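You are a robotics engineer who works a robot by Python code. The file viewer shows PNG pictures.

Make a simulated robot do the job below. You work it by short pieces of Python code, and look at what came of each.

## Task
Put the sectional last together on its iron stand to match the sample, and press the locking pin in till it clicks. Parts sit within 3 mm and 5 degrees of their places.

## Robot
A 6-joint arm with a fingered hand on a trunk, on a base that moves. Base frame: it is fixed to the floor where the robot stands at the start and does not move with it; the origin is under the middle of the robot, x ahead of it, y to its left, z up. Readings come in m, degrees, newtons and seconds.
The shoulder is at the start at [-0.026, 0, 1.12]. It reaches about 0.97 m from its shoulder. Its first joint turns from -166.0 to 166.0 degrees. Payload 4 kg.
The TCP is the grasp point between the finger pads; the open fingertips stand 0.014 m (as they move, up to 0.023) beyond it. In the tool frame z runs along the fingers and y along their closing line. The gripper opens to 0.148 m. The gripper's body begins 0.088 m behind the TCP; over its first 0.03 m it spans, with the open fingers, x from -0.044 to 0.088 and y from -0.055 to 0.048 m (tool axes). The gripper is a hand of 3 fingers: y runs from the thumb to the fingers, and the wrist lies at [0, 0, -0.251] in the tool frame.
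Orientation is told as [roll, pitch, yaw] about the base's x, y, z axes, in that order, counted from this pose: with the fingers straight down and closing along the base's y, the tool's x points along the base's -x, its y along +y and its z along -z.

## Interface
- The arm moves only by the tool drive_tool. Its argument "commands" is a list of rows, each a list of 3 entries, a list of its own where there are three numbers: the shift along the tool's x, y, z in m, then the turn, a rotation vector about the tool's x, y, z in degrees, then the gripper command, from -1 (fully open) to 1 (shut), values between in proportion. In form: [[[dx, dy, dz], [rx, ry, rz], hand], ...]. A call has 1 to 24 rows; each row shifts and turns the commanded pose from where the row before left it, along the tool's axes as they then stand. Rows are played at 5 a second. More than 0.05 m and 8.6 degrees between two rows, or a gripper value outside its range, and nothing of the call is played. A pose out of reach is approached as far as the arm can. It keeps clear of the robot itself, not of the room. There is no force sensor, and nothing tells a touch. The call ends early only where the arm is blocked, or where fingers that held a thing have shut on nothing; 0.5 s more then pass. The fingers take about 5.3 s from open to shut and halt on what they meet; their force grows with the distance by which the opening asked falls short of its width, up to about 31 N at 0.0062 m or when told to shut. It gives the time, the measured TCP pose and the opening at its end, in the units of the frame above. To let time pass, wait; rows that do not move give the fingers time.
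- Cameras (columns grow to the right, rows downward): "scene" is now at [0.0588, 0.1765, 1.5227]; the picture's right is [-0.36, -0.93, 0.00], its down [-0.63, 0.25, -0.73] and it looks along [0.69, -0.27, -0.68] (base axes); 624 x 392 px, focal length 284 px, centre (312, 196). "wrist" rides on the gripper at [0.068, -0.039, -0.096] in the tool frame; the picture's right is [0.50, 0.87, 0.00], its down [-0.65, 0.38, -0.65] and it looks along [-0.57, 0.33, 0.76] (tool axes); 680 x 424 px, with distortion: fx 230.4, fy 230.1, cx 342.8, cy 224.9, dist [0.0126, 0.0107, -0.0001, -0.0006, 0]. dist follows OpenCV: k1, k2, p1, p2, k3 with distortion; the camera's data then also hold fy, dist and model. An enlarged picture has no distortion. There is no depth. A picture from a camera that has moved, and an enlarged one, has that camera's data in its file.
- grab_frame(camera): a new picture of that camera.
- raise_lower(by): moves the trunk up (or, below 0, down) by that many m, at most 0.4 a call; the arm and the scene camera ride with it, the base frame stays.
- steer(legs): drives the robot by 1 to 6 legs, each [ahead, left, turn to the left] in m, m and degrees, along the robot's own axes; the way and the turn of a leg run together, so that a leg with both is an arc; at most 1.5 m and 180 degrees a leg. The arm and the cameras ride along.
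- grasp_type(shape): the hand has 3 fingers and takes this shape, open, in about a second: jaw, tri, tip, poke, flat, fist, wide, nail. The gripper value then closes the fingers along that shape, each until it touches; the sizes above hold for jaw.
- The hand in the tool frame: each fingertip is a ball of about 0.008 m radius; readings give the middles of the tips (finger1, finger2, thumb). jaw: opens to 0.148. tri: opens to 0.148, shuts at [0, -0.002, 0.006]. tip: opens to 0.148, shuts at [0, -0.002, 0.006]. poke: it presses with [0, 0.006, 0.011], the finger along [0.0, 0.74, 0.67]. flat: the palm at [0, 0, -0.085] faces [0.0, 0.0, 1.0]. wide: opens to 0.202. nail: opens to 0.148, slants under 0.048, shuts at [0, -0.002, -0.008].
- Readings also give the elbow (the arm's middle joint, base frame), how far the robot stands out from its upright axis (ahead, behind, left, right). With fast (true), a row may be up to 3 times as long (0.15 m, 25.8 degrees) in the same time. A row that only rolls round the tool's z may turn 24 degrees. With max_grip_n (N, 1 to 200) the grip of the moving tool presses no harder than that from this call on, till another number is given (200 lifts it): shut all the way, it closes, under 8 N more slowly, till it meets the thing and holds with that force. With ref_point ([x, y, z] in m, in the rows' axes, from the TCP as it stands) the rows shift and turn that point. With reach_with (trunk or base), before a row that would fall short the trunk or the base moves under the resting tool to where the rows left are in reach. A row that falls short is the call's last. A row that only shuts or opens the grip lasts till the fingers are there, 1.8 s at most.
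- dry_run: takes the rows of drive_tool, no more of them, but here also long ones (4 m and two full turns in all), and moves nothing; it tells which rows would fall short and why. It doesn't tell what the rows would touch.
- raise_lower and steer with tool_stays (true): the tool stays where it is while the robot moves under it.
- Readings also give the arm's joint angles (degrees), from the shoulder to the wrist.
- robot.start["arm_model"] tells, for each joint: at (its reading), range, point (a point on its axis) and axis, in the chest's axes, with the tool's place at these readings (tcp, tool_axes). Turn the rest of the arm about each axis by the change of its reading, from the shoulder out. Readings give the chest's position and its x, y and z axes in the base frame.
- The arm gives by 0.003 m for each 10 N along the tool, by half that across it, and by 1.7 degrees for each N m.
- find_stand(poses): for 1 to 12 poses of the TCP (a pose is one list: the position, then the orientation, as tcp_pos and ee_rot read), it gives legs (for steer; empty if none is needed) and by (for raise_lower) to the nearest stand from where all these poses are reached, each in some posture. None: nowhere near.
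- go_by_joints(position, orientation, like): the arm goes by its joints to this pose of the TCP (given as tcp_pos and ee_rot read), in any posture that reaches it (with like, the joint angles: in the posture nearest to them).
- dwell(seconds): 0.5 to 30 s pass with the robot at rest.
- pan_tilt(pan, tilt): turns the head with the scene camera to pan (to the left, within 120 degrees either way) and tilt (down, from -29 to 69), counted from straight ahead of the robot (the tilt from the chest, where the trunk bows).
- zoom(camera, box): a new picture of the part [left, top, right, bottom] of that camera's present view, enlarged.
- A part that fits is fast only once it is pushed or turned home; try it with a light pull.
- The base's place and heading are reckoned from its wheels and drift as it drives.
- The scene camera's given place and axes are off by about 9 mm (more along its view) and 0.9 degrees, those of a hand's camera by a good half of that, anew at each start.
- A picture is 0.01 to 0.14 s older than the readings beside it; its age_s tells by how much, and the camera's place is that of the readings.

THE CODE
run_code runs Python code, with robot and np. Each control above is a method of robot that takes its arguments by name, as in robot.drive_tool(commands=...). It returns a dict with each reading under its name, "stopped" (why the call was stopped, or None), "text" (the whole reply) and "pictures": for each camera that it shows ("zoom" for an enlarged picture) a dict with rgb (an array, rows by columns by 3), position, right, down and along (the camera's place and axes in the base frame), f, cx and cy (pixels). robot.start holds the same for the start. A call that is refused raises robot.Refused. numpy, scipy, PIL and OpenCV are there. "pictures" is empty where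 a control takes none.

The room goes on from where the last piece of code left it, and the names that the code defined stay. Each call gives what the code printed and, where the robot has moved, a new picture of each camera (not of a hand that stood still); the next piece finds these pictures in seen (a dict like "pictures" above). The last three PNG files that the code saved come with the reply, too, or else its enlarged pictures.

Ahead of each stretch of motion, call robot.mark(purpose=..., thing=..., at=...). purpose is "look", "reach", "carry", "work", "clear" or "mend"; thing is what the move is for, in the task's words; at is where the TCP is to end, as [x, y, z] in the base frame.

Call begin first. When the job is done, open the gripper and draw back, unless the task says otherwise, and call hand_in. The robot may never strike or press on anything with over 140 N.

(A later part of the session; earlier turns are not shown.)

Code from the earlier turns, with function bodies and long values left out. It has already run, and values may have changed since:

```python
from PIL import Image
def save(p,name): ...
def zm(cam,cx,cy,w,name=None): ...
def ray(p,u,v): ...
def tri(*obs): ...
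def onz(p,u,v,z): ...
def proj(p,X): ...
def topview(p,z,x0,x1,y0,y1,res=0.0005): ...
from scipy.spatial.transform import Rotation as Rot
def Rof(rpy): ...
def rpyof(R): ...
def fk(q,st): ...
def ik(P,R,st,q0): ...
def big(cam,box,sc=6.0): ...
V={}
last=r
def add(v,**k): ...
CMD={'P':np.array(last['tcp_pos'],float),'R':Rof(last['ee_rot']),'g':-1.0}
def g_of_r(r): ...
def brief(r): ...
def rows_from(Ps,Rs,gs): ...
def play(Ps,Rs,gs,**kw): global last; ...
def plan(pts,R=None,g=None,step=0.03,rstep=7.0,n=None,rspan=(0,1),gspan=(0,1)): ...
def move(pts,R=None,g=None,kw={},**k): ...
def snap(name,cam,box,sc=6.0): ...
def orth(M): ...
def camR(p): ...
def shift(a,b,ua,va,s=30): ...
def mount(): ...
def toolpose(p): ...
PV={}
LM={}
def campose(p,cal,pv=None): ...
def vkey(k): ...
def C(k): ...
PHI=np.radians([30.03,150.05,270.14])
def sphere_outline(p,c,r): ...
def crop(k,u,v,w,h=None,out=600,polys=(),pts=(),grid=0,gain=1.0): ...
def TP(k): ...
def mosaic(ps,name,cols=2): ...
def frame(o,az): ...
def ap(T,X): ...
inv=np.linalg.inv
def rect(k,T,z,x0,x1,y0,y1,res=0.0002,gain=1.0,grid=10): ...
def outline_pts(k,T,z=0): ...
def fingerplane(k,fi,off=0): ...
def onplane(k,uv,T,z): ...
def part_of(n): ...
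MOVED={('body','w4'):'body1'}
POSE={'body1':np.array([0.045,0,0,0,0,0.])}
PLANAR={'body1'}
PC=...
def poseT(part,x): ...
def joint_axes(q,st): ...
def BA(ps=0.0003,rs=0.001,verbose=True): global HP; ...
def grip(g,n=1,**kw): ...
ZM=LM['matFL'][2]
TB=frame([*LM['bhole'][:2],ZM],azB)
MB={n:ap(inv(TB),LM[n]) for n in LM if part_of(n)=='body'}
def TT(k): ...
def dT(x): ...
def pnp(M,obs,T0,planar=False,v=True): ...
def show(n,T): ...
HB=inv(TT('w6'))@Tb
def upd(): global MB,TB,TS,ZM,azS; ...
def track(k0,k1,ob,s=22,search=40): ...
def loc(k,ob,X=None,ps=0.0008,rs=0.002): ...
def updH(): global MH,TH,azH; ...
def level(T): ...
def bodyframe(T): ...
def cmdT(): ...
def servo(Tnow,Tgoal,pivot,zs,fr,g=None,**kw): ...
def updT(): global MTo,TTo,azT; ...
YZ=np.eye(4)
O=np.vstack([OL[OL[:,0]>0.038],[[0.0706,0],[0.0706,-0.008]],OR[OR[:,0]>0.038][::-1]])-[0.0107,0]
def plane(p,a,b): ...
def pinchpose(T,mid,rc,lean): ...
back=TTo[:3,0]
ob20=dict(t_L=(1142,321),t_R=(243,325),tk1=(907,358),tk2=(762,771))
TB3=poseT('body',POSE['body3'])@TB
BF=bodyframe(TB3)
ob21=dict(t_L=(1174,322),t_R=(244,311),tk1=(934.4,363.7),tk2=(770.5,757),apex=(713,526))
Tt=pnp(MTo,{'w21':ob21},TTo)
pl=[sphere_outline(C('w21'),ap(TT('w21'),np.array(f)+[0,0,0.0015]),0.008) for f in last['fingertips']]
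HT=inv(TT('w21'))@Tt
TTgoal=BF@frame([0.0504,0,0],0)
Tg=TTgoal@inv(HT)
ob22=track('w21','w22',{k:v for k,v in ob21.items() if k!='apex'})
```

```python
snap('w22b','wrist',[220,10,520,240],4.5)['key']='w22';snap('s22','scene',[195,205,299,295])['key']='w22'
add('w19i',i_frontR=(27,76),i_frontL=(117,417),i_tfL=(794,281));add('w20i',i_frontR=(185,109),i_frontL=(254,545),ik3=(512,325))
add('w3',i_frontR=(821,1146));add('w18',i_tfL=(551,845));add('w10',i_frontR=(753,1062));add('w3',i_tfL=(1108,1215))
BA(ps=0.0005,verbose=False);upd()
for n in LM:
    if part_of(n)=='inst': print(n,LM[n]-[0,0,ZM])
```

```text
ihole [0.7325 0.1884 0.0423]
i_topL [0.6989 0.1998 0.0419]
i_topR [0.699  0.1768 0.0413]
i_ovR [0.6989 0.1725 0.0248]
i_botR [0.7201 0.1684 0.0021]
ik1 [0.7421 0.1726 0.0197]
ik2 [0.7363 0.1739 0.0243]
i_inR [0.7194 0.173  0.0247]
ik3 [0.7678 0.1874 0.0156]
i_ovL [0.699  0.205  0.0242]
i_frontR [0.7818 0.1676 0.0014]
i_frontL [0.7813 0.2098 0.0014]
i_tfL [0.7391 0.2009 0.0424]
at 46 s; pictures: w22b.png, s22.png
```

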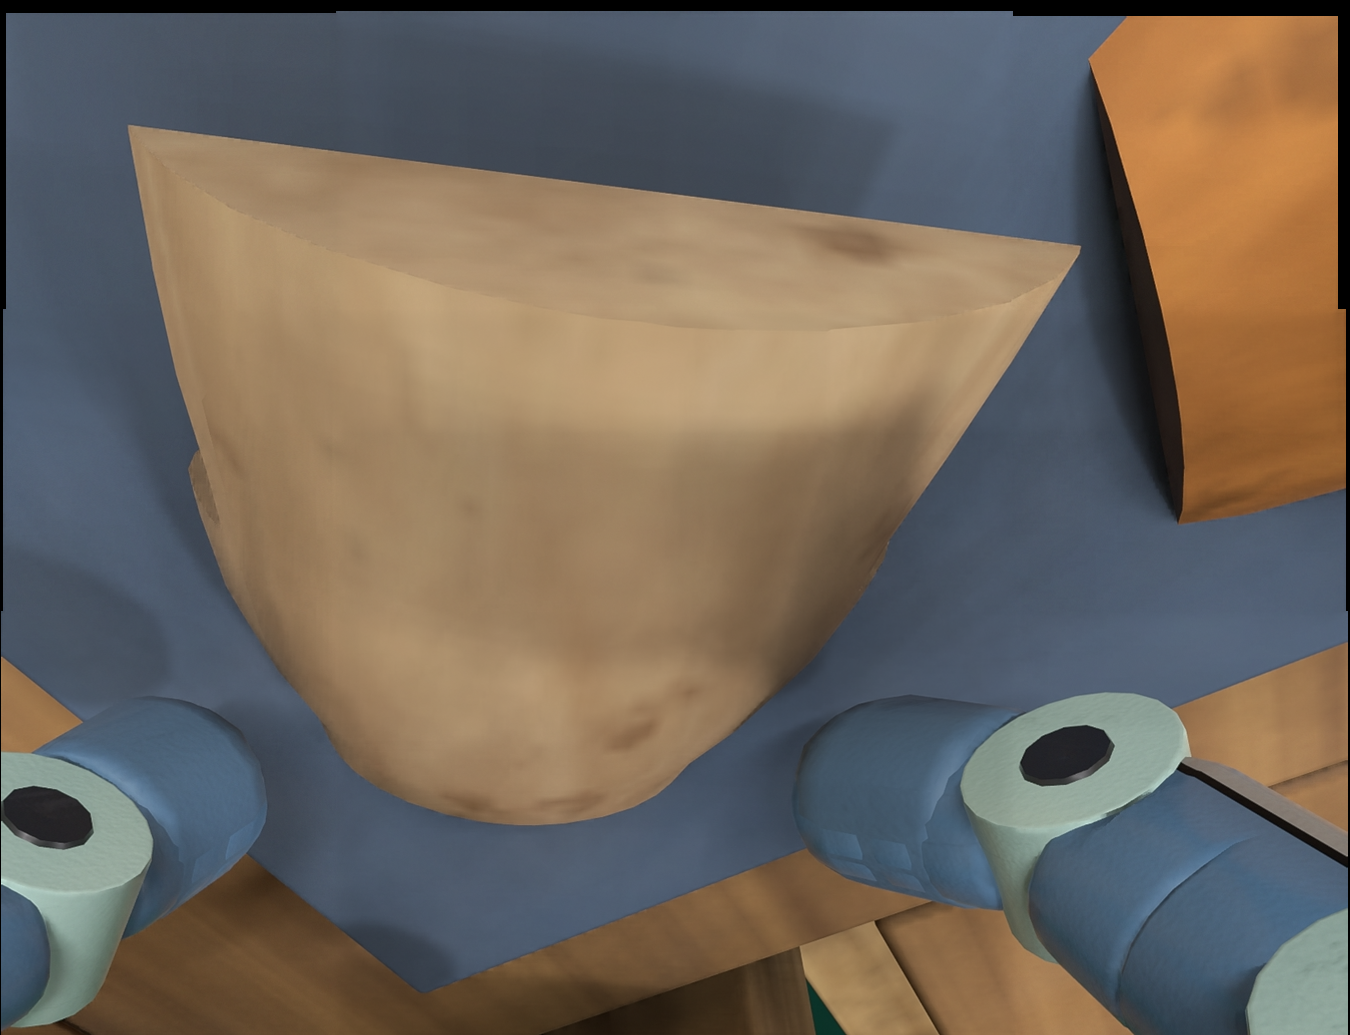

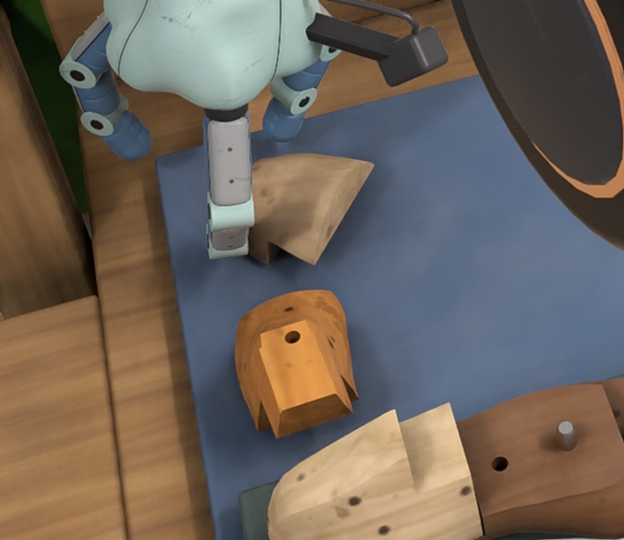

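```python
loc('w22b',dict(i_frontR=(1089,60),i_frontL=(1180,523),matBL=(422,993)))
ob22=dict(t_L=(1081,246),t_R=(128,124),tk1=(848,240),tk2=(630,736),tk3=(652,272))
PV[vkey('s22')]=PV[vkey('s11')]
loc('s22',dict(ihole=(292.5,337),matBL=(156,157),i_topL=(281,409)),None,0.0005,0.001)
Tt=pnp(MTo,{'w22b':ob22,'s22':dict(t_L=(315,266),t_R=(375,164),t_inL=(268,241))},TTo);show('toe moved',inv(TTo)@Tt)
TT2=level(pnp(MTo,{'w22b':ob22},TTo,planar=True));show('planar',inv(TTo)@TT2);show('world',TT2)
xe=0.0125;yle=30.9-6.0*xe/0.027;yre=-31.6
rc2=((yle-yre)/1000+0.012)/np.sqrt(3);print(rc2)
F2=TT2@frame([xe+0.001,(yle+yre)/2000-0.0008,0],-5)
G2,R2=pinchpose(F2,[0,0,0.0155],rc2,-5.0);print(G2,rpyof(R2),ik(G2,R2,last,last['joint angles']))
def tipsw(P,R,r,z=0.007): return np.array([P+R@[r*np.cos(a),r*np.sin(a),z] for a in PHI])
for r_ in(0.049,rc2): print(r_,tipsw(G2,R2,r_)-[0,0,TT2[2,3]],ap(inv(TT2),tipsw(G2,R2,r_))*1000,sep='\n')
print('distal knuckles',tipsw(G2,R2,0.061,-0.015)-[0,0,TT2[2,3]]);print('middle',tipsw(G2,R2,0.065,-0.048)-[0,0,TT2[2,3]])
print('now',ap(inv(TT2),tipsw(*TP('w22'),0.039))*1000)
```

```text
loc w22b [-0.04 -0.86 -0.43 -0.15 -0.19  1.57] max res 1.0
loc s22 [-0.11 -0.06  0.    0.01  0.16  0.55] max res 1.7
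pnp rms 1.65 max 3.9
toe moved [-13.96   5.22  -0.03] mm [ 0.24 -0.02 -6.07] deg
pnp rms 1.77 max 4.0
planar [-13.98   5.14   0.02] mm [ 0.    0.   -6.12] deg
world [811.43 152.36 870.65] mm [ 0.    0.   50.84] deg
0.041408844306878155
[0.8368 0.1763 0.8915] [-2.5048  4.3288 15.7423] (array([-16.1957,  58.4207,   0.    ,  46.5789,  -4.9095,  71.8627, -87.9319]), np.float64(3.4826410184509003e-09))
0.049
[[0.7889 0.1879 0.016 ]
 [0.8704 0.2108 0.0096]
 [0.8497 0.1287 0.016 ]]
[[ 13.3579  39.9099  16.0368]
 [ 82.5742  -8.7989   9.6328]
 [  5.8402 -44.5797  16.0478]]
0.041408844306878155
[[0.7963 0.1861 0.0157]
 [0.8651 0.2054 0.0103]
 [0.8476 0.136  0.0157]]
[[ 16.5481  33.0295  15.7063]
 [ 75.0413  -8.1332  10.2944]
 [ 10.195  -38.3708  15.7156]]
distal knuckles [[0.7786 0.1923 0.0385]
 [0.8801 0.2208 0.0305]
 [0.8543 0.1186 0.0385]]
middle [[0.7768 0.1953 0.0715]
 [0.8849 0.2257 0.063 ]
 [0.8574 0.1168 0.0715]]
now [[ 45.7356  31.0239  20.5622]
 [106.2824   3.6835  32.8303]
 [ 53.1023 -36.0849  20.2806]]
at 46 s; pictures: none, as the robot has not moved
```

```python
F2=TT2@frame([xe+0.001,(yle+yre)/2000-0.0003,0],-5)
G2,R2=pinchpose(F2,[0,0,0.0153],rc2,-5.0)
robot.mark(purpose='mend',thing='round toe section of the last',at=G2.tolist())
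bias=np.array([0.0,-0.0004,0.0])
P0=CMD['P'].copy();G_=G2-bias
move([P0+(G_-P0)*[0.25,0.25,0]+[0,0,0.004],P0+(G_-P0)*[0.85,0.85,0]+[0,0,-0.001],G_],R=R2,g=g_of_r(0.0485),n=8,gspan=(0,0.2),rspan=(0.1,0.9))
snap('w23','wrist',[190,40,520,330],4.5);snap('s23','scene',[195,195,299,285])['key']='w23'
```

```text
t 48.2 stopped None tcp [0.8379, 0.1765, 0.8907] rot [-2.3, 4.3, 15.6] open 0.0801 q [-16.1, 58.6, 0.0, 46.2, -4.7, 72.0, -88.0]
 cmd [0.8364 0.177  0.8913] [-2.5048  4.3288 15.7423]  meas-cmd mm [ 1.5014 -0.4965 -0.6314] chest [0.1581, 0.0009, 1.1252]
 tips [[0.0422, 0.0233, 0.0063], [-0.042, 0.0237, 0.0063], [-0.0002, -0.0478, 0.0052]] r [0.0482 0.0482 0.0478]
at 48 s; pictures: scene, wrist, w23.png, s23.png
```

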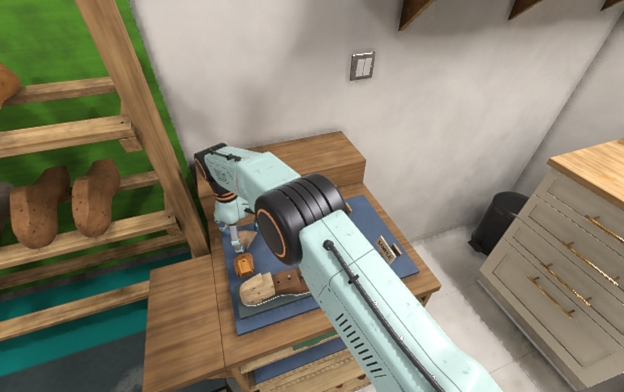

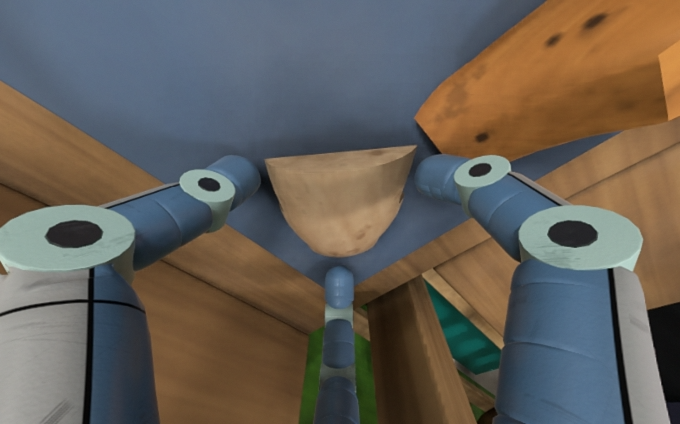

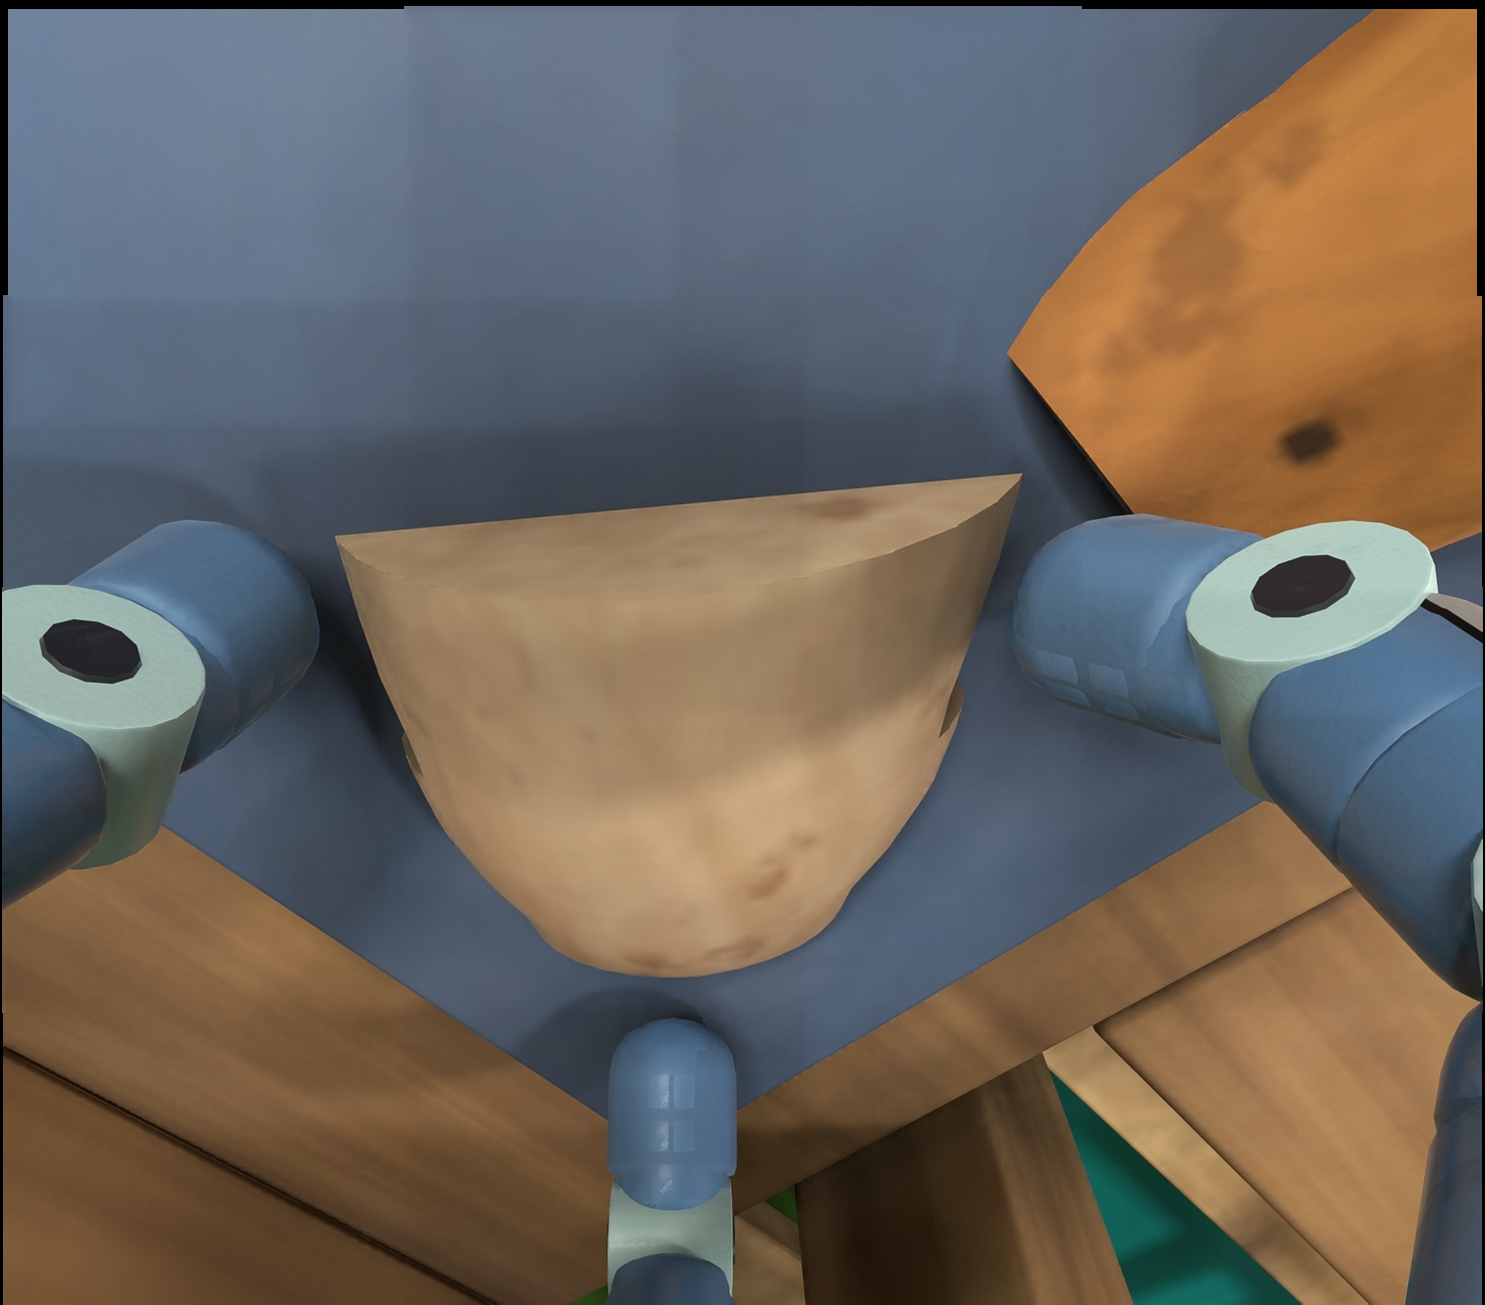

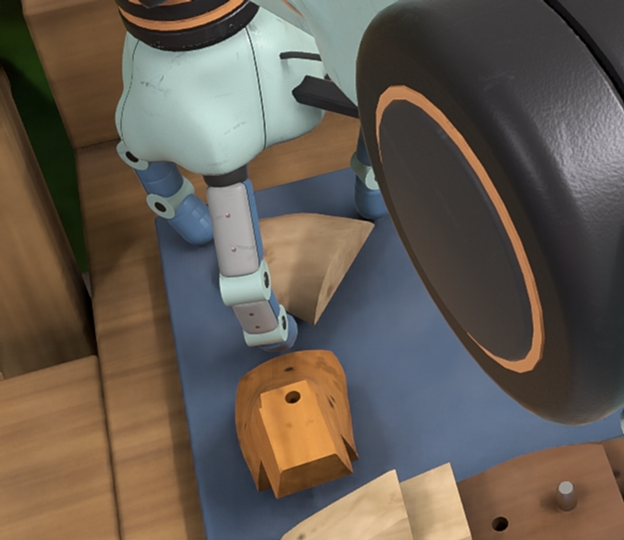

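```python
ob23=dict(t_L=(1023,473),t_R=(334,536),t_inL=(939,738),t_inR=(425,777),tk1=(836,509),tk2=(769,882),tk4=(589,734))
add('w23',**ob23,i_frontR=(1007,354),ik3=(1309,441));add('w22b',**{k:v for k,v in ob22.items() if k!='tk3'},t_inR=(222,528),tk4=(469,507),i_frontR=(1089,60),i_frontL=(1180,523),matBL=(422,993));add('w19',tk4=(607,402));add('w20',tk4=(572,628))
MOVED[('toe','w22')]=MOVED[('toe','w23')]='toe2';PLANAR.add('toe2')
T=TT2@inv(TTo);POSE['toe2']=np.r_[ap(T,PC['toe'])-PC['toe'],Rot.from_matrix(T[:3,:3]).as_rotvec()]
snap('w23i','wrist',[400,0,680,170],4)['key']='w23'
grip(g_of_r(0.038),n=1,max_grip_n=12)
snap('w24','wrist',[190,40,520,330],4.5);snap('s24','scene',[195,195,299,285])['key']='w24'
print(track('w23','w24',ob23))
```

```text
t 49.5 stopped None tcp [0.8383, 0.1753, 0.8922] rot [-2.4, 4.2, 15.6] open 0.0548 q [-16.1, 58.5, 0.0, 46.1, -4.8, 72.2, -88.0]
 cmd [0.8364 0.177  0.8913] [-2.5048  4.3288 15.7423]  meas-cmd mm [ 1.9014 -1.6965  0.8686] chest [0.1579, 0.0009, 1.1252]
 tips [[0.0284, 0.0187, 0.0047], [-0.0221, 0.0135, 0.0034], [-0.0005, -0.0336, 0.0049]] r [0.034  0.0259 0.0336]
{}
at 50 s; pictures: scene, wrist, w23i.png, w24.png, s24.png
```

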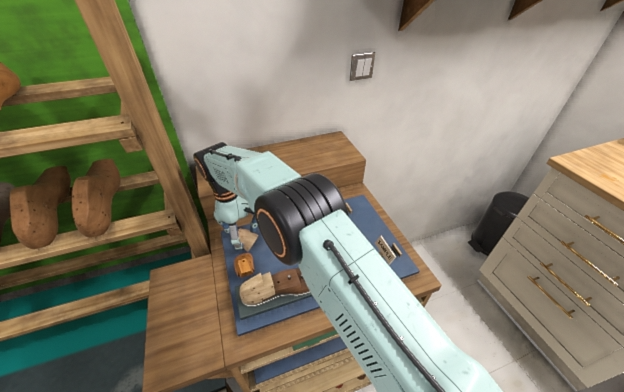

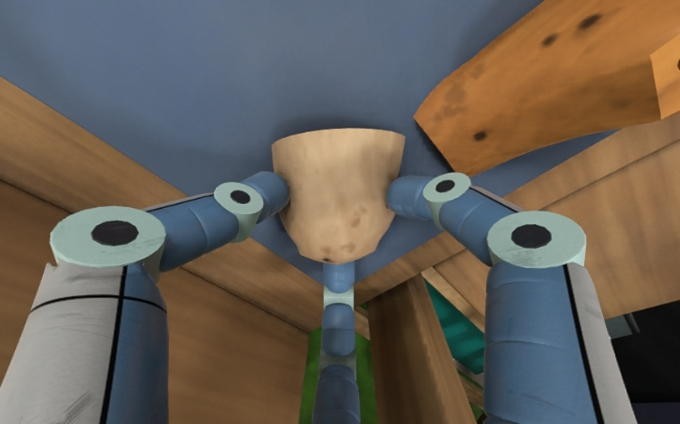

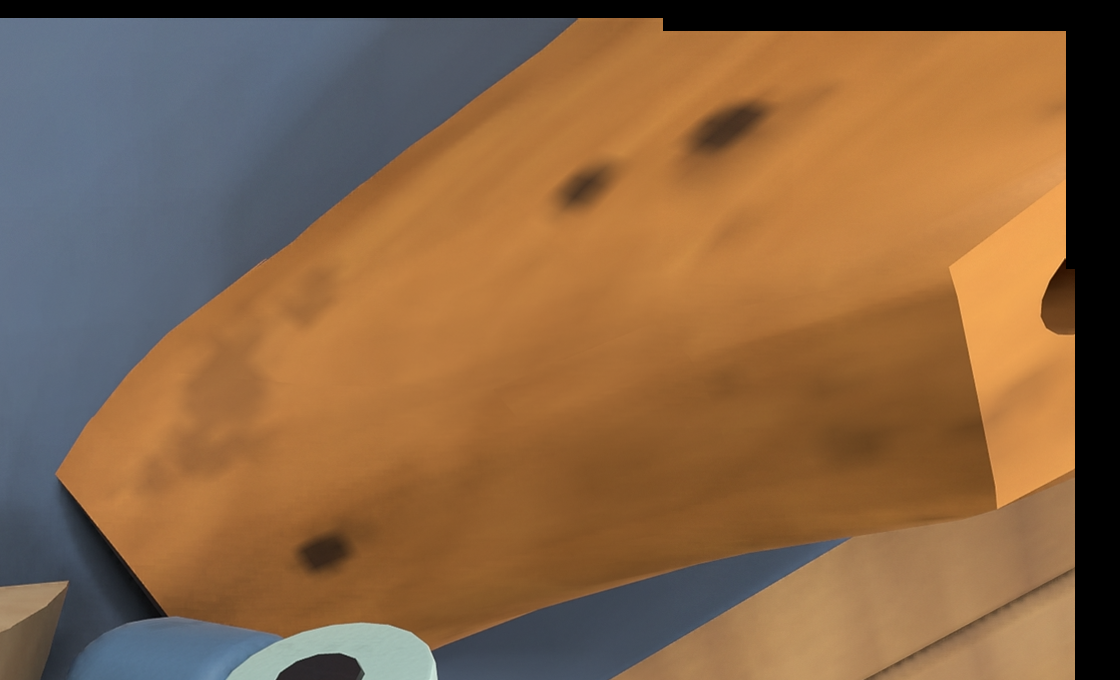

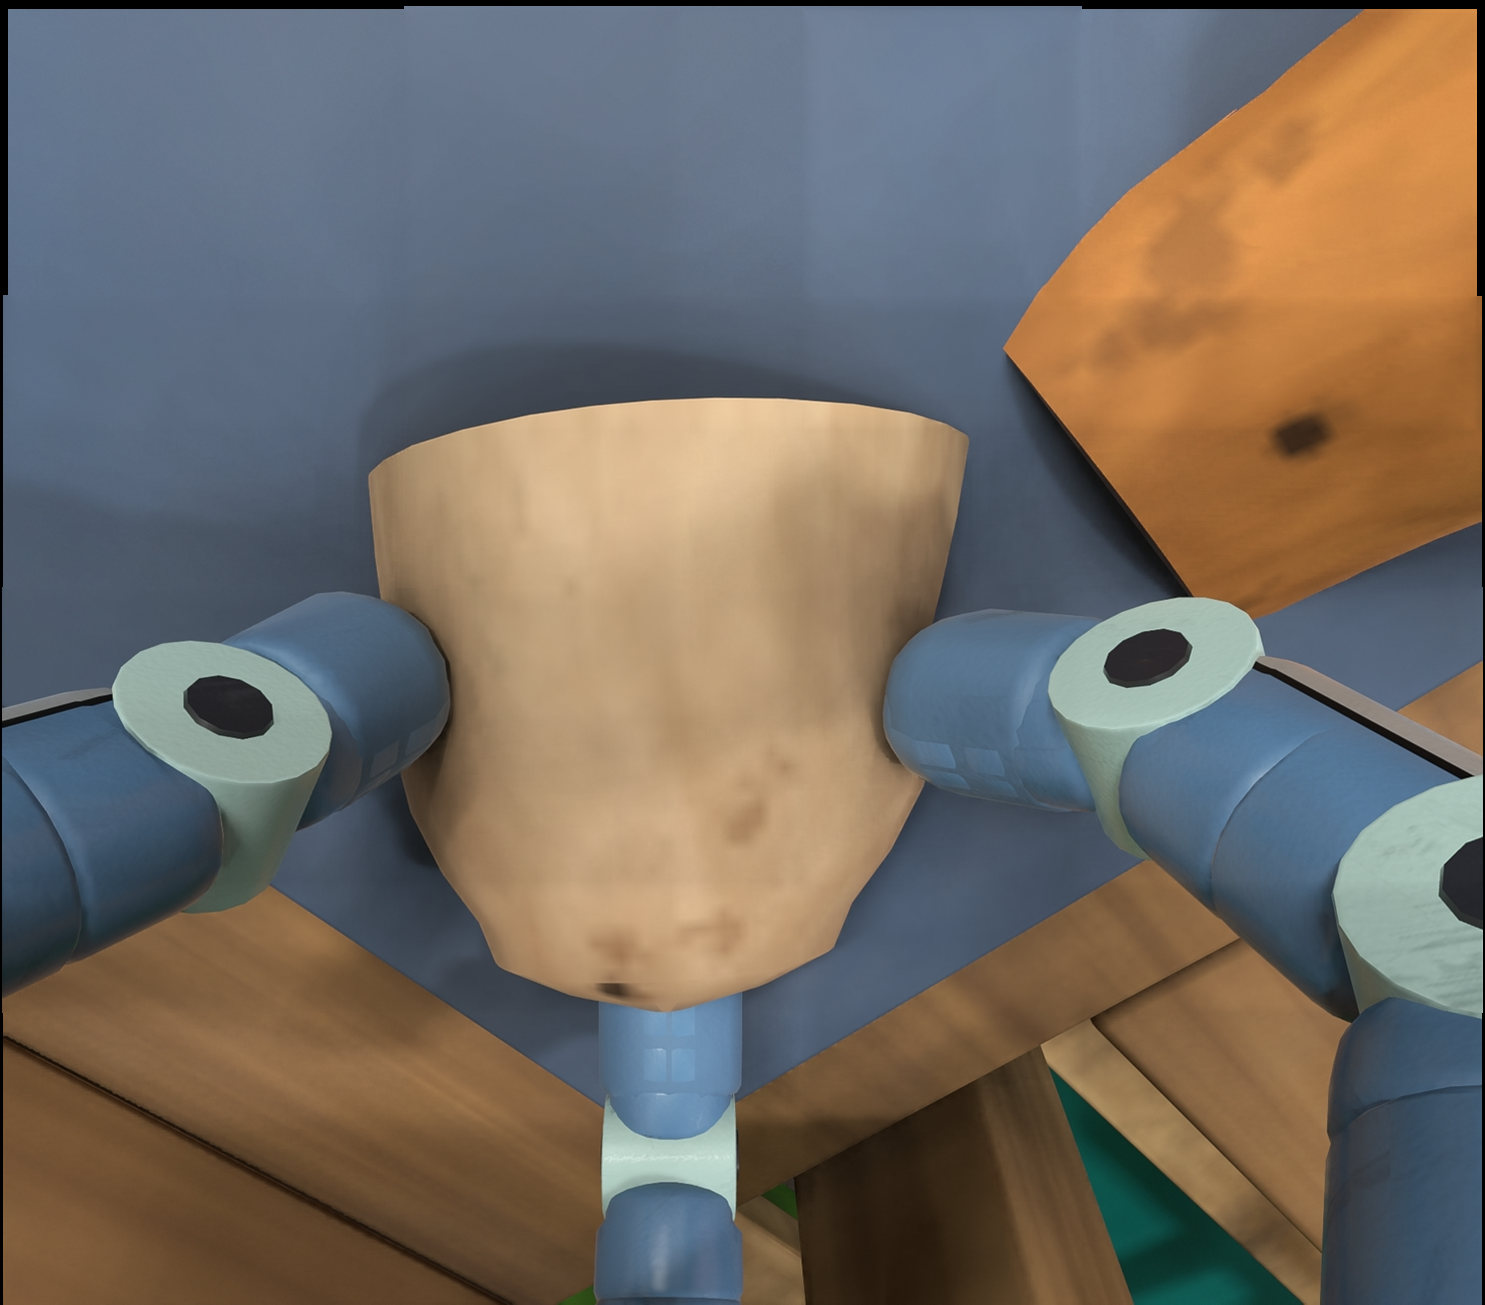

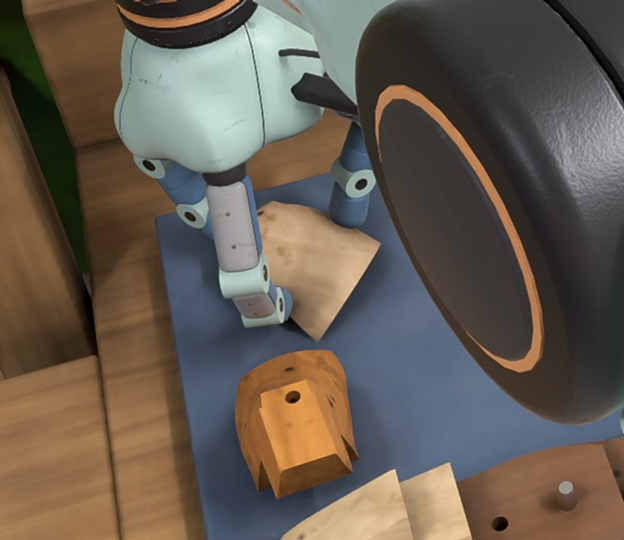

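```python
keepM={k:MTo[k] for k in('apex','tk3')}
BA(ps=0.0005,verbose=False);upd();updH();updT();MTo.update(keepM);TB3=poseT('body',POSE['body3'])@TB;XB={n:ap(TB3,MB[n]) for n in MB};BF=bodyframe(TB3)
TT2=poseT('toe',POSE['toe2'])@TTo
print({n:np.round(v*1000,1).tolist() for n,v in MTo.items()})
print('before',ap(inv(TT2)@TT('w23'),np.array(V['w23']['st']['fingertips'])+[0,0,0.0015])*1000)
loc('w24',dict(i_frontR=(1002,349),ik3=(1302,435)))
PV[vkey('s24')]=PV[vkey('s22')]
ob24=dict(t_L=(969,439),t_R=(368,479),tk2=(744,820),tk4=(572,588))
T0=TT2@dT(np.r_[0.027,0,0,0,np.radians(-30),0])@frame([-0.027,0,0],0)
Tt=pnp(MTo,{'w24':ob24,'s24':dict(t_L=(318,340),t_R=(381,243),tk2=(285,243))},T0);show('toe',inv(TT2)@Tt)
print('tips in toe',ap(inv(Tt)@TT('w24'),np.array(last['fingertips'])+[0,0,0.0015])*1000)
print('tips over mat',ap(inv(TT2)@TT('w24'),np.array(last['fingertips'])+[0,0,0.0015])*1000)
print('edges',ap(inv(TT2)@Tt,[[0,0.031,0.0165],[0,-0.031,0.0165],[0.027,0,0],[0.06,-0.004,0.01]])*1000)
for n,uv,x in(('oL',(834,948),0.0548),('oR',(498,966),0.0548),('tip',(666,1012),0.060)): print(n,onplane('w24',uv,Tt@YZ,x)[[2,0,1]]*1000)
```

```text
{'t_L': [0.0, 31.0, 16.6], 't_R': [0.0, -31.8, 16.9], 't_inL': [27.1, 25.0, 16.6], 'tk1': [0.0, 13.9, 21.3], 'tk2': [37.7, 6.1, 25.6], 't_inR': [27.3, -30.1, 16.2], 'tk4': [14.4, -9.1, 31.8], 'apex': [0.0, -0.3, 37.1], 'tk3': [0.0, 0.8, 29.8]}
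before [[ 13.1932  38.2764  14.9582]
 [ 82.1036  -9.7167   8.809 ]
 [  7.1639 -44.289   15.8448]]
loc w24 [ 0.37 -0.79 -0.57 -0.71 -0.16 -0.26] max res 0.2
pnp rms 2.82 max 7.9
toe [  9.22  -0.96 -13.54] mm [  0.31 -29.59  -1.5 ] deg
tips in toe [[ 25.5728  28.3063  19.953 ]
 [ 58.5752  -4.0501  -1.092 ]
 [ 21.3146 -31.2386  22.5651]]
tips over mat [[ 22.2596  26.8999  16.5747]
 [ 60.5781  -6.3571  14.4194]
 [ 15.8676 -32.5111  16.459 ]]
edges [[  1.7991  30.1504   0.9558]
 [  0.3406 -31.8317   0.6601]
 [ 32.6875  -1.5798  -0.2053]
 [ 56.3404  -6.2567  24.7681]]
oL [54.8    15.9273  8.0408]
oR [ 54.8    -23.715    9.6318]
tip [60.     -3.8665 13.8055]
at 50 s; pictures: none, as the robot has not moved
```

```python
grip(g_of_r(0.0475))
snap('w25','wrist',[190,40,520,330],4.5);snap('s25','scene',[195,195,299,285])['key']='w25'
print(track('w24','w25',ob24))
```

```text
t 50.7 stopped None tcp [0.8379, 0.1759, 0.8905] rot [-2.2, 4.2, 15.7] open 0.0789 q [-16.1, 58.6, 0.0, 46.2, -4.7, 72.0, -88.1]
 cmd [0.8364 0.177  0.8913] [-2.5048  4.3288 15.7423]  meas-cmd mm [ 1.5014 -1.0965 -0.8314] chest [0.1581, 0.0009, 1.1252]
 tips [[0.041, 0.0245, 0.0058], [-0.0397, 0.0245, 0.0056], [-0.0002, -0.0476, 0.0058]] r [0.0478 0.0467 0.0476]
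{'t_L': (969.5, 432.8), 't_R': (361.0, 483.6), 'tk2': (746.8, 824.9), 'tk4': (567.3, 591.3)}
at 51 s; pictures: scene, wrist, w25.png, s25.png
```

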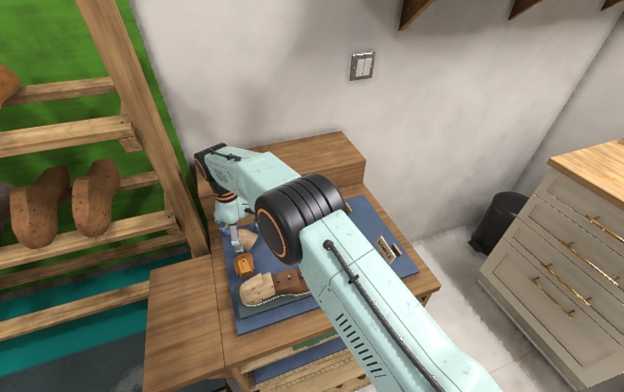

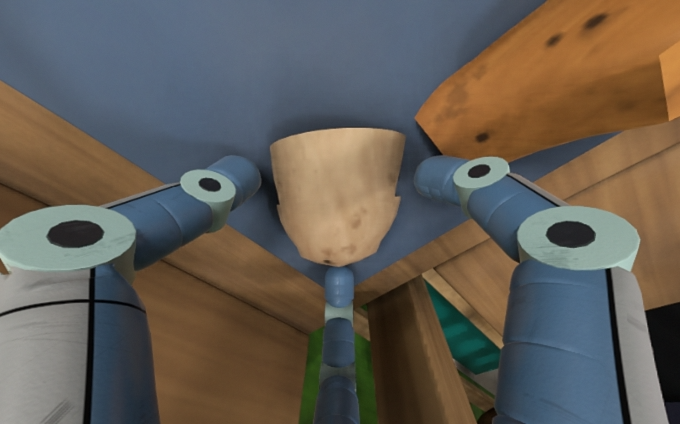

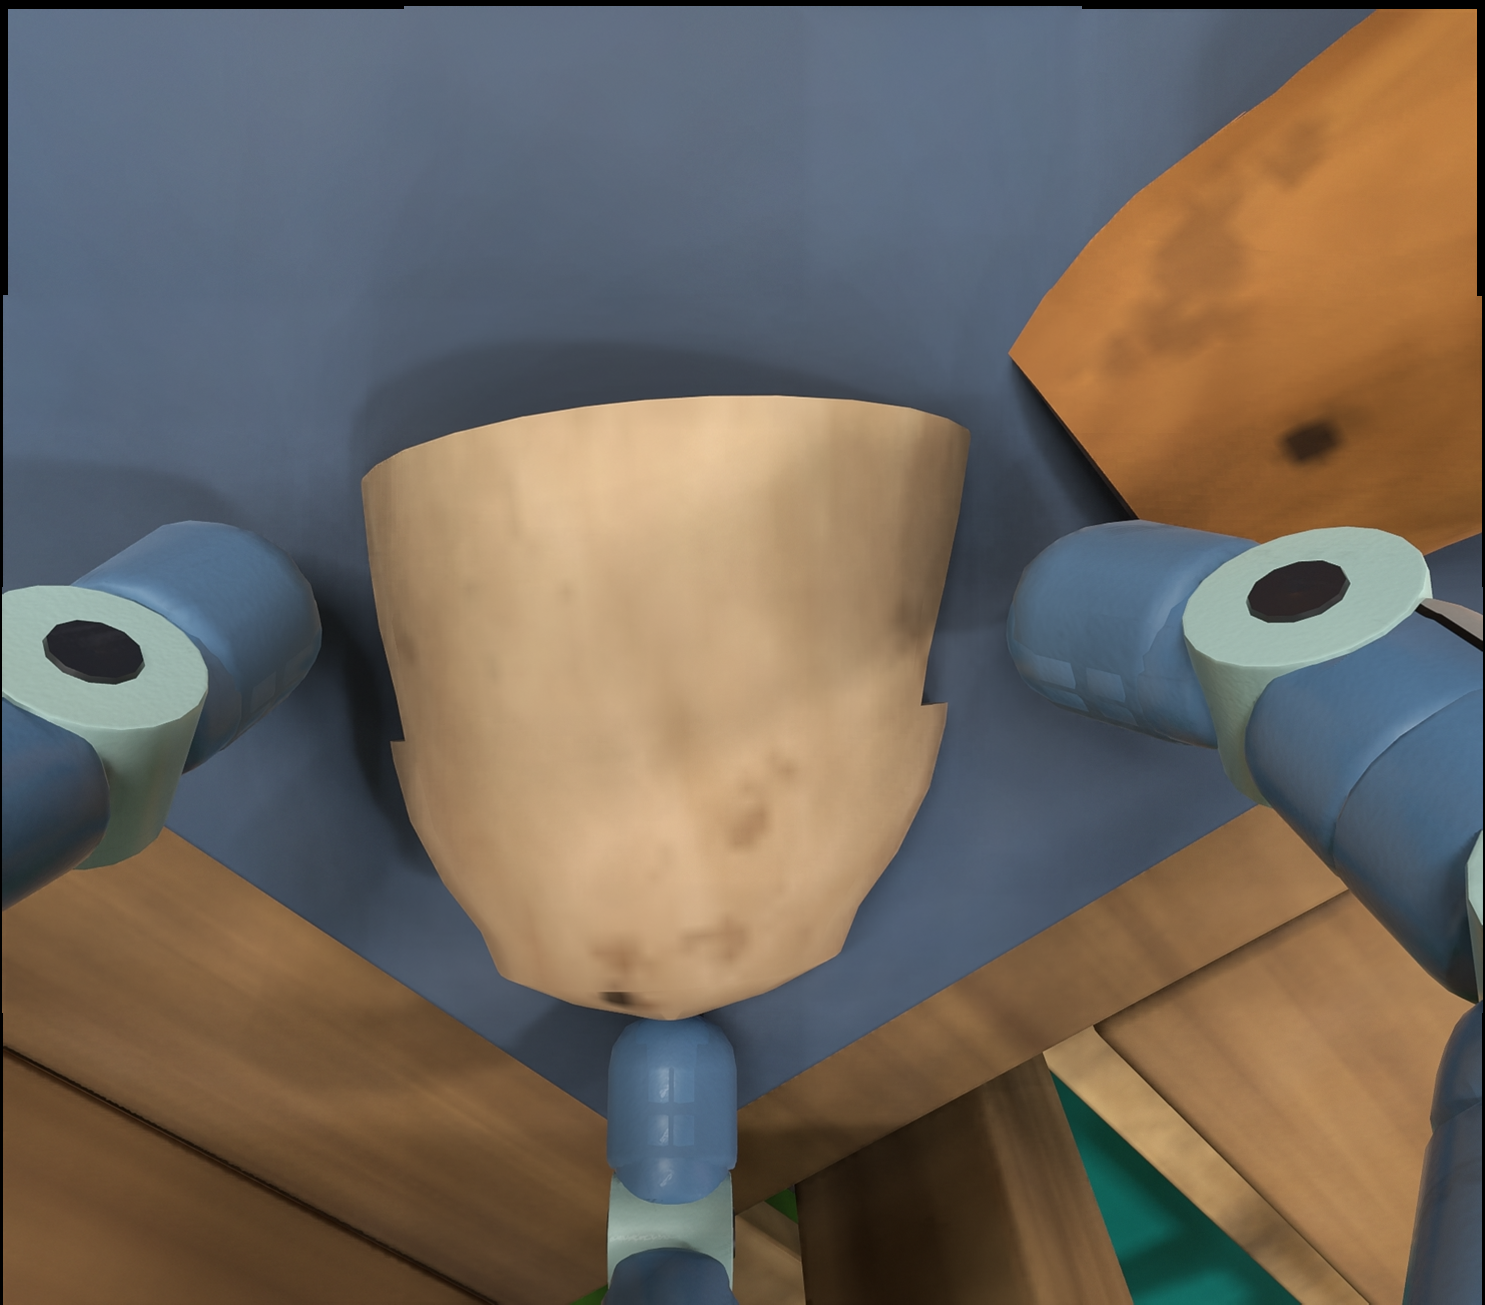

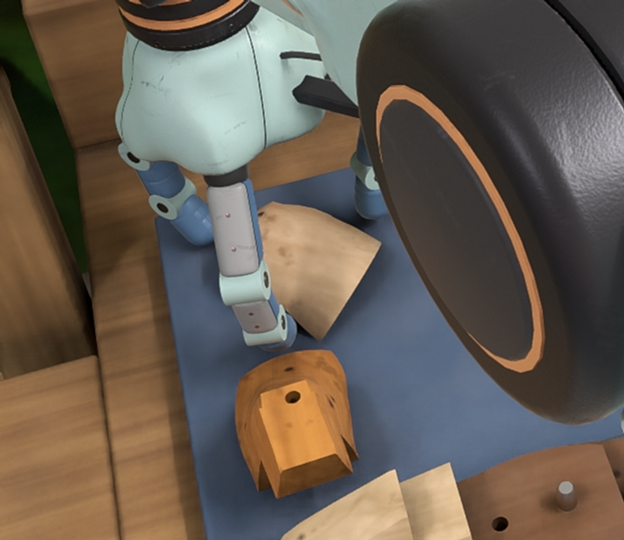

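```python
loc('w25',dict(i_frontR=(1008,353),ik3=(1310,441)))
PV[vkey('s25')]=PV[vkey('s22')]
ob25=dict(t_L=(970.5,432),t_R=(361,483),tk2=(746.8,824.9),tk4=(567.3,591.3),t_inL=(921.5,705),t_inR=(404,741))
Tt=pnp(MTo,{'w25':ob25},Tt);show('wrist only',inv(TT2)@Tt)
Tt=pnp(MTo,{'w25':ob25,'s25':dict(t_L=(319,340),t_R=(381.5,243),tk2=(285,243))},Tt);show('toe',inv(TT2)@Tt)
print('edges',ap(inv(TT2)@Tt,[[0,0.031,0.0165],[0,-0.031,0.0165],[0.027,0,0],MTo['apex']])*1000)
ARC=np.array([onplane('w20',uv,TTo@YZ,0)[[2,0,1]] for uv in[(243,325),(280,378),(332,418),(415,457),(520,486),(620,500),(697,502),(790,497),(875,483),(980,452),(1060,413),(1115,365),(1142,321)]])
print(np.round(ARC*1000,1).tolist())
pl=[proj(C('w25'),ap(Tt,ARC))]+[proj(C('w25'),ap(Tt,np.c_[O,0.0055+(O[:,0]-0.027)*0.12]))]
Image.fromarray(crop('w25',670,700,760,700,out=1100,polys=pl,pts=proj(C('w25'),ap(Tt,[MTo[n] for n in ob25])))).save('a.png')
def tripose(T,pt,p1,p2):
    """hand pose whose thumb, finger1, finger2 tips lie at pt,p1,p2 (part frame)"""
    Q=ap(T,[p1,p2,pt]);c=Q.mean(0);r_=np.linalg.norm(Q-c,axis=1).mean()
    A=np.array([[np.cos(a),np.sin(a),0] for a in PHI])*r_
    R=Rot.align_vectors(Q-c,A)[0].as_matrix();return c-R@[0,0.0002,0.0052],R,r_
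pt=[-0.0058,-0.0003,0.0396];pL=[0.0455,0.0290,0.0053];pR=[0.0425,-0.0370,0.0053]
G3,R3,r3=tripose(Tt,pt,pL,pR);print(G3,rpyof(R3),r3,ik(G3,R3,last,last['joint angles']))
print(ap(inv(Tt),tipsw(G3,R3,r3,0.0052))*1000);print(tipsw(G3,R3,0.048,0.006)-[0,0,TT2[2,3]])
Tg3=np.eye(4);Tg3[:3,:3]=R3;Tg3[:3,3]=G3
Tg=TTgoal@inv(Tt)@Tg3;print(Tg[:3,3],rpyof(Tg[:3,:3]),ik(Tg[:3,3],Tg[:3,:3],last,[10,25,0,110,40,50,40]))
```

```text
loc w25 [ 0.14 -0.85  0.   -0.54 -0.18  0.16] max res 0.3
pnp rms 1.21 max 2.2
wrist only [  8.27  -1.42 -13.16] mm [  0.03 -29.06  -0.59] deg
pnp rms 2.24 max 7.8
toe [  8.31  -1.38 -13.06] mm [  0.23 -29.28  -0.62] deg
edges [[  0.5156  29.6353   1.4441]
 [ -0.0367 -32.3619   1.2234]
 [ 31.8584  -1.6407   0.1445]
 [ -9.8585  -1.62    19.3401]]
[[0.0, -31.7, 16.8], [0.0, -27.5, 23.7], [0.0, -23.2, 28.4], [0.0, -17.3, 32.7], [0.0, -10.7, 35.6], [0.0, -4.7, 37.0], [0.0, -0.3, 37.2], [0.0, 5.1, 36.8], [0.0, 10.2, 35.4], [0.0, 16.9, 32.3], [0.0, 22.7, 28.1], [0.0, 27.6, 22.3], [0.0, 31.0, 16.5]]
[0.8303 0.1683 0.8909] [ -5.2678   1.4246 -42.6215] 0.0392730389521507 (array([-15.3372,  57.2994,   0.    ,  48.9514,  -3.8675,  71.4171, -30.6868]), np.float64(7.074303762122554e-09))
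[[ 45.2552  30.244    5.5068]
 [ 41.5177 -37.6815   5.9531]
 [ -5.0725  -0.7645  39.0861]]
[[0.8154 0.2138 0.013 ]
 [0.8766 0.1575 0.0109]
 [0.7975 0.1329 0.0186]]
[0.6379 0.0429 0.9059] [-34.4931  -0.3532 175.6821] (array([ 12.8904,  28.9998,   0.    , 114.9629,  51.7744,  48.0707,  39.3149]), np.float64(2.985404346965415e-08))
at 51 s; pictures: a.png
```

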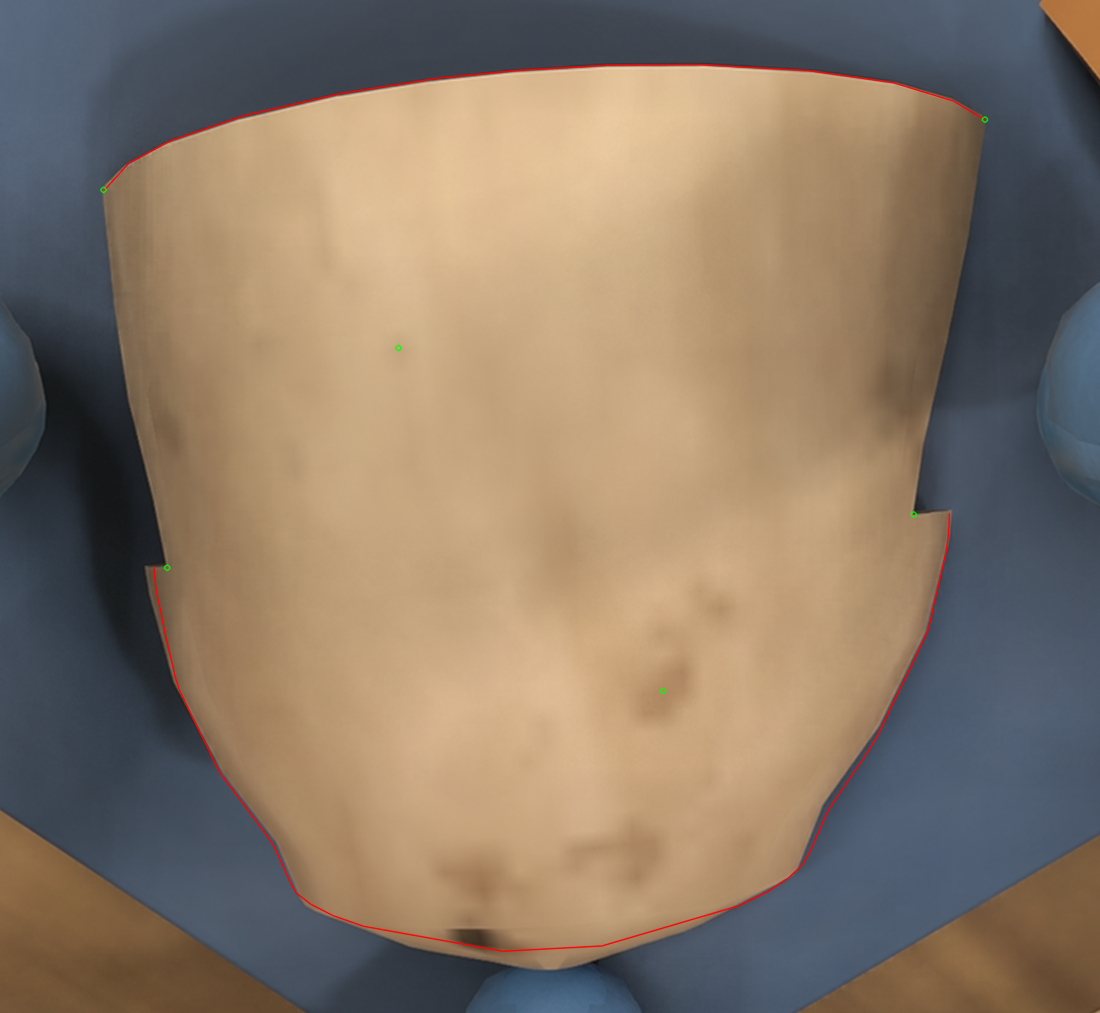

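```python
def seg(a,b,n=12): return np.linspace(a,b,n)
cl=[seg(ARC[i],ARC[i+1],5) for i in range(len(ARC)-1)]+[seg(MTo['t_L'],MTo['t_inL']),seg(MTo['t_R'],MTo['t_inR']),np.c_[O,0.0055+(O[:,0]-0.027)*0.12]]
for a in ARC: cl.append(seg(a,[0.027,a[1]*0.88-0.002,0.0165+(a[2]-0.0165)*0.62]))
TOEC=np.vstack(cl)
INS=np.array([[x,y,ZM+0.009+(0.7817-x)*0.55-((y-0.1885)/0.021)**2*0.007] for x in np.linspace(0.74,0.7817,15) for y in np.linspace(0.167,0.21,15)])
def clear_(Ps,Rs,gs,clouds):
    for P,R,g in zip(Ps,Rs,gs):
        r_=((1-g)/2*0.148+0.016)/2;Q=tipsw(P,R,r_,0.006)
        print([np.round((np.linalg.norm(c[None]-Q[:,None],axis=2).min(1)-0.008)*1000,1).tolist() for c in clouds],np.round((Q[:,2]-0.008-ZM)*1000,1))
bias=TT('w25')[:3,3]-CMD['P'];print(bias*1000)
G_=G3-bias*[0.7,0.7,0.7];P0=CMD['P'].copy()
pl_=plan([P0+(G_-P0)*0.35+[0,0,0.007],P0+(G_-P0)*0.9+[0,0,0.005],G_],R=R3,g=g_of_r(0.0495),n=10,gspan=(0,0.1),rspan=(0.08,0.95))
clear_([p+bias*0.8 for p in pl_[0]],pl_[1],pl_[2],[ap(Tt,TOEC),INS])
print([round(np.linalg.norm(r_[1]),1) for r_ in rows_from(*pl_)])
```

```text
[ 1.1457 -0.618  -0.1261]
[[7.1, 21.4, 7.8], [3.7, 80.9, 71.2]] [8.9 2.7 9. ]
[[10.1, 21.1, 9.7], [4.7, 83.1, 71.1]] [11.2  4.8 11.5]
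[[12.9, 19.0, 9.4], [7.9, 87.0, 66.4]] [13.2  7.2 14.4]
[[14.5, 15.4, 8.0], [11.0, 89.7, 61.3]] [14.   8.4 16.1]
[[14.5, 12.0, 6.4], [13.6, 91.0, 55.8]] [13.3  8.4 16.3]
[[12.6, 8.9, 7.0], [16.2, 91.0, 50.3]] [11.8  7.6 15.7]
[[10.6, 8.6, 7.6], [20.0, 90.8, 44.4]] [10.   6.6 14.7]
[[9.3, 8.2, 7.6], [25.0, 90.1, 37.9]] [ 7.3  4.8 12.8]
[[9.1, 8.2, 7.5], [27.7, 89.4, 34.0]] [ 5.1  3.  10.9]
[[9.1, 8.2, 7.6], [27.5, 89.3, 33.7]] [ 4.4  2.3 10.2]
[np.float64(0.0), np.float64(2.4), np.float64(8.6), np.float64(8.6), np.float64(8.6), np.float64(8.6), np.float64(8.6), np.float64(8.6), np.float64(4.4), np.float64(0.0)]
at 51 s; pictures: none, as the robot has not moved
```

```python
robot.mark(purpose='mend',thing='round toe section of the last',at=G3.tolist())
move([P0+(G_-P0)*0.35+[0,0,0.005],P0+(G_-P0)*0.9+[0,0,0.003],G_],R=R3,n=10)
snap('w26','wrist',[190,40,520,330],4.5);snap('s26','scene',[195,195,299,285])['key']='w26'
```

```text
t 53.0 stopped None tcp [0.8312, 0.1682, 0.8903] rot [-5.4, 1.5, -42.9] open 0.0791 q [-15.3, 57.5, 0.0, 48.4, -3.8, 71.9, -30.5]
 cmd [0.8295 0.1688 0.891 ] [ -5.2678   1.4246 -42.6215]  meas-cmd mm [ 1.6608 -0.5537 -0.6687] chest [0.1581, 0.0008, 1.1252]
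 tips [[0.041, 0.0245, 0.0058], [-0.0404, 0.0242, 0.006], [-0.0002, -0.0476, 0.0058]] r [0.0478 0.0471 0.0476]
at 53 s; pictures: scene, wrist, w26.png, s26.png
```

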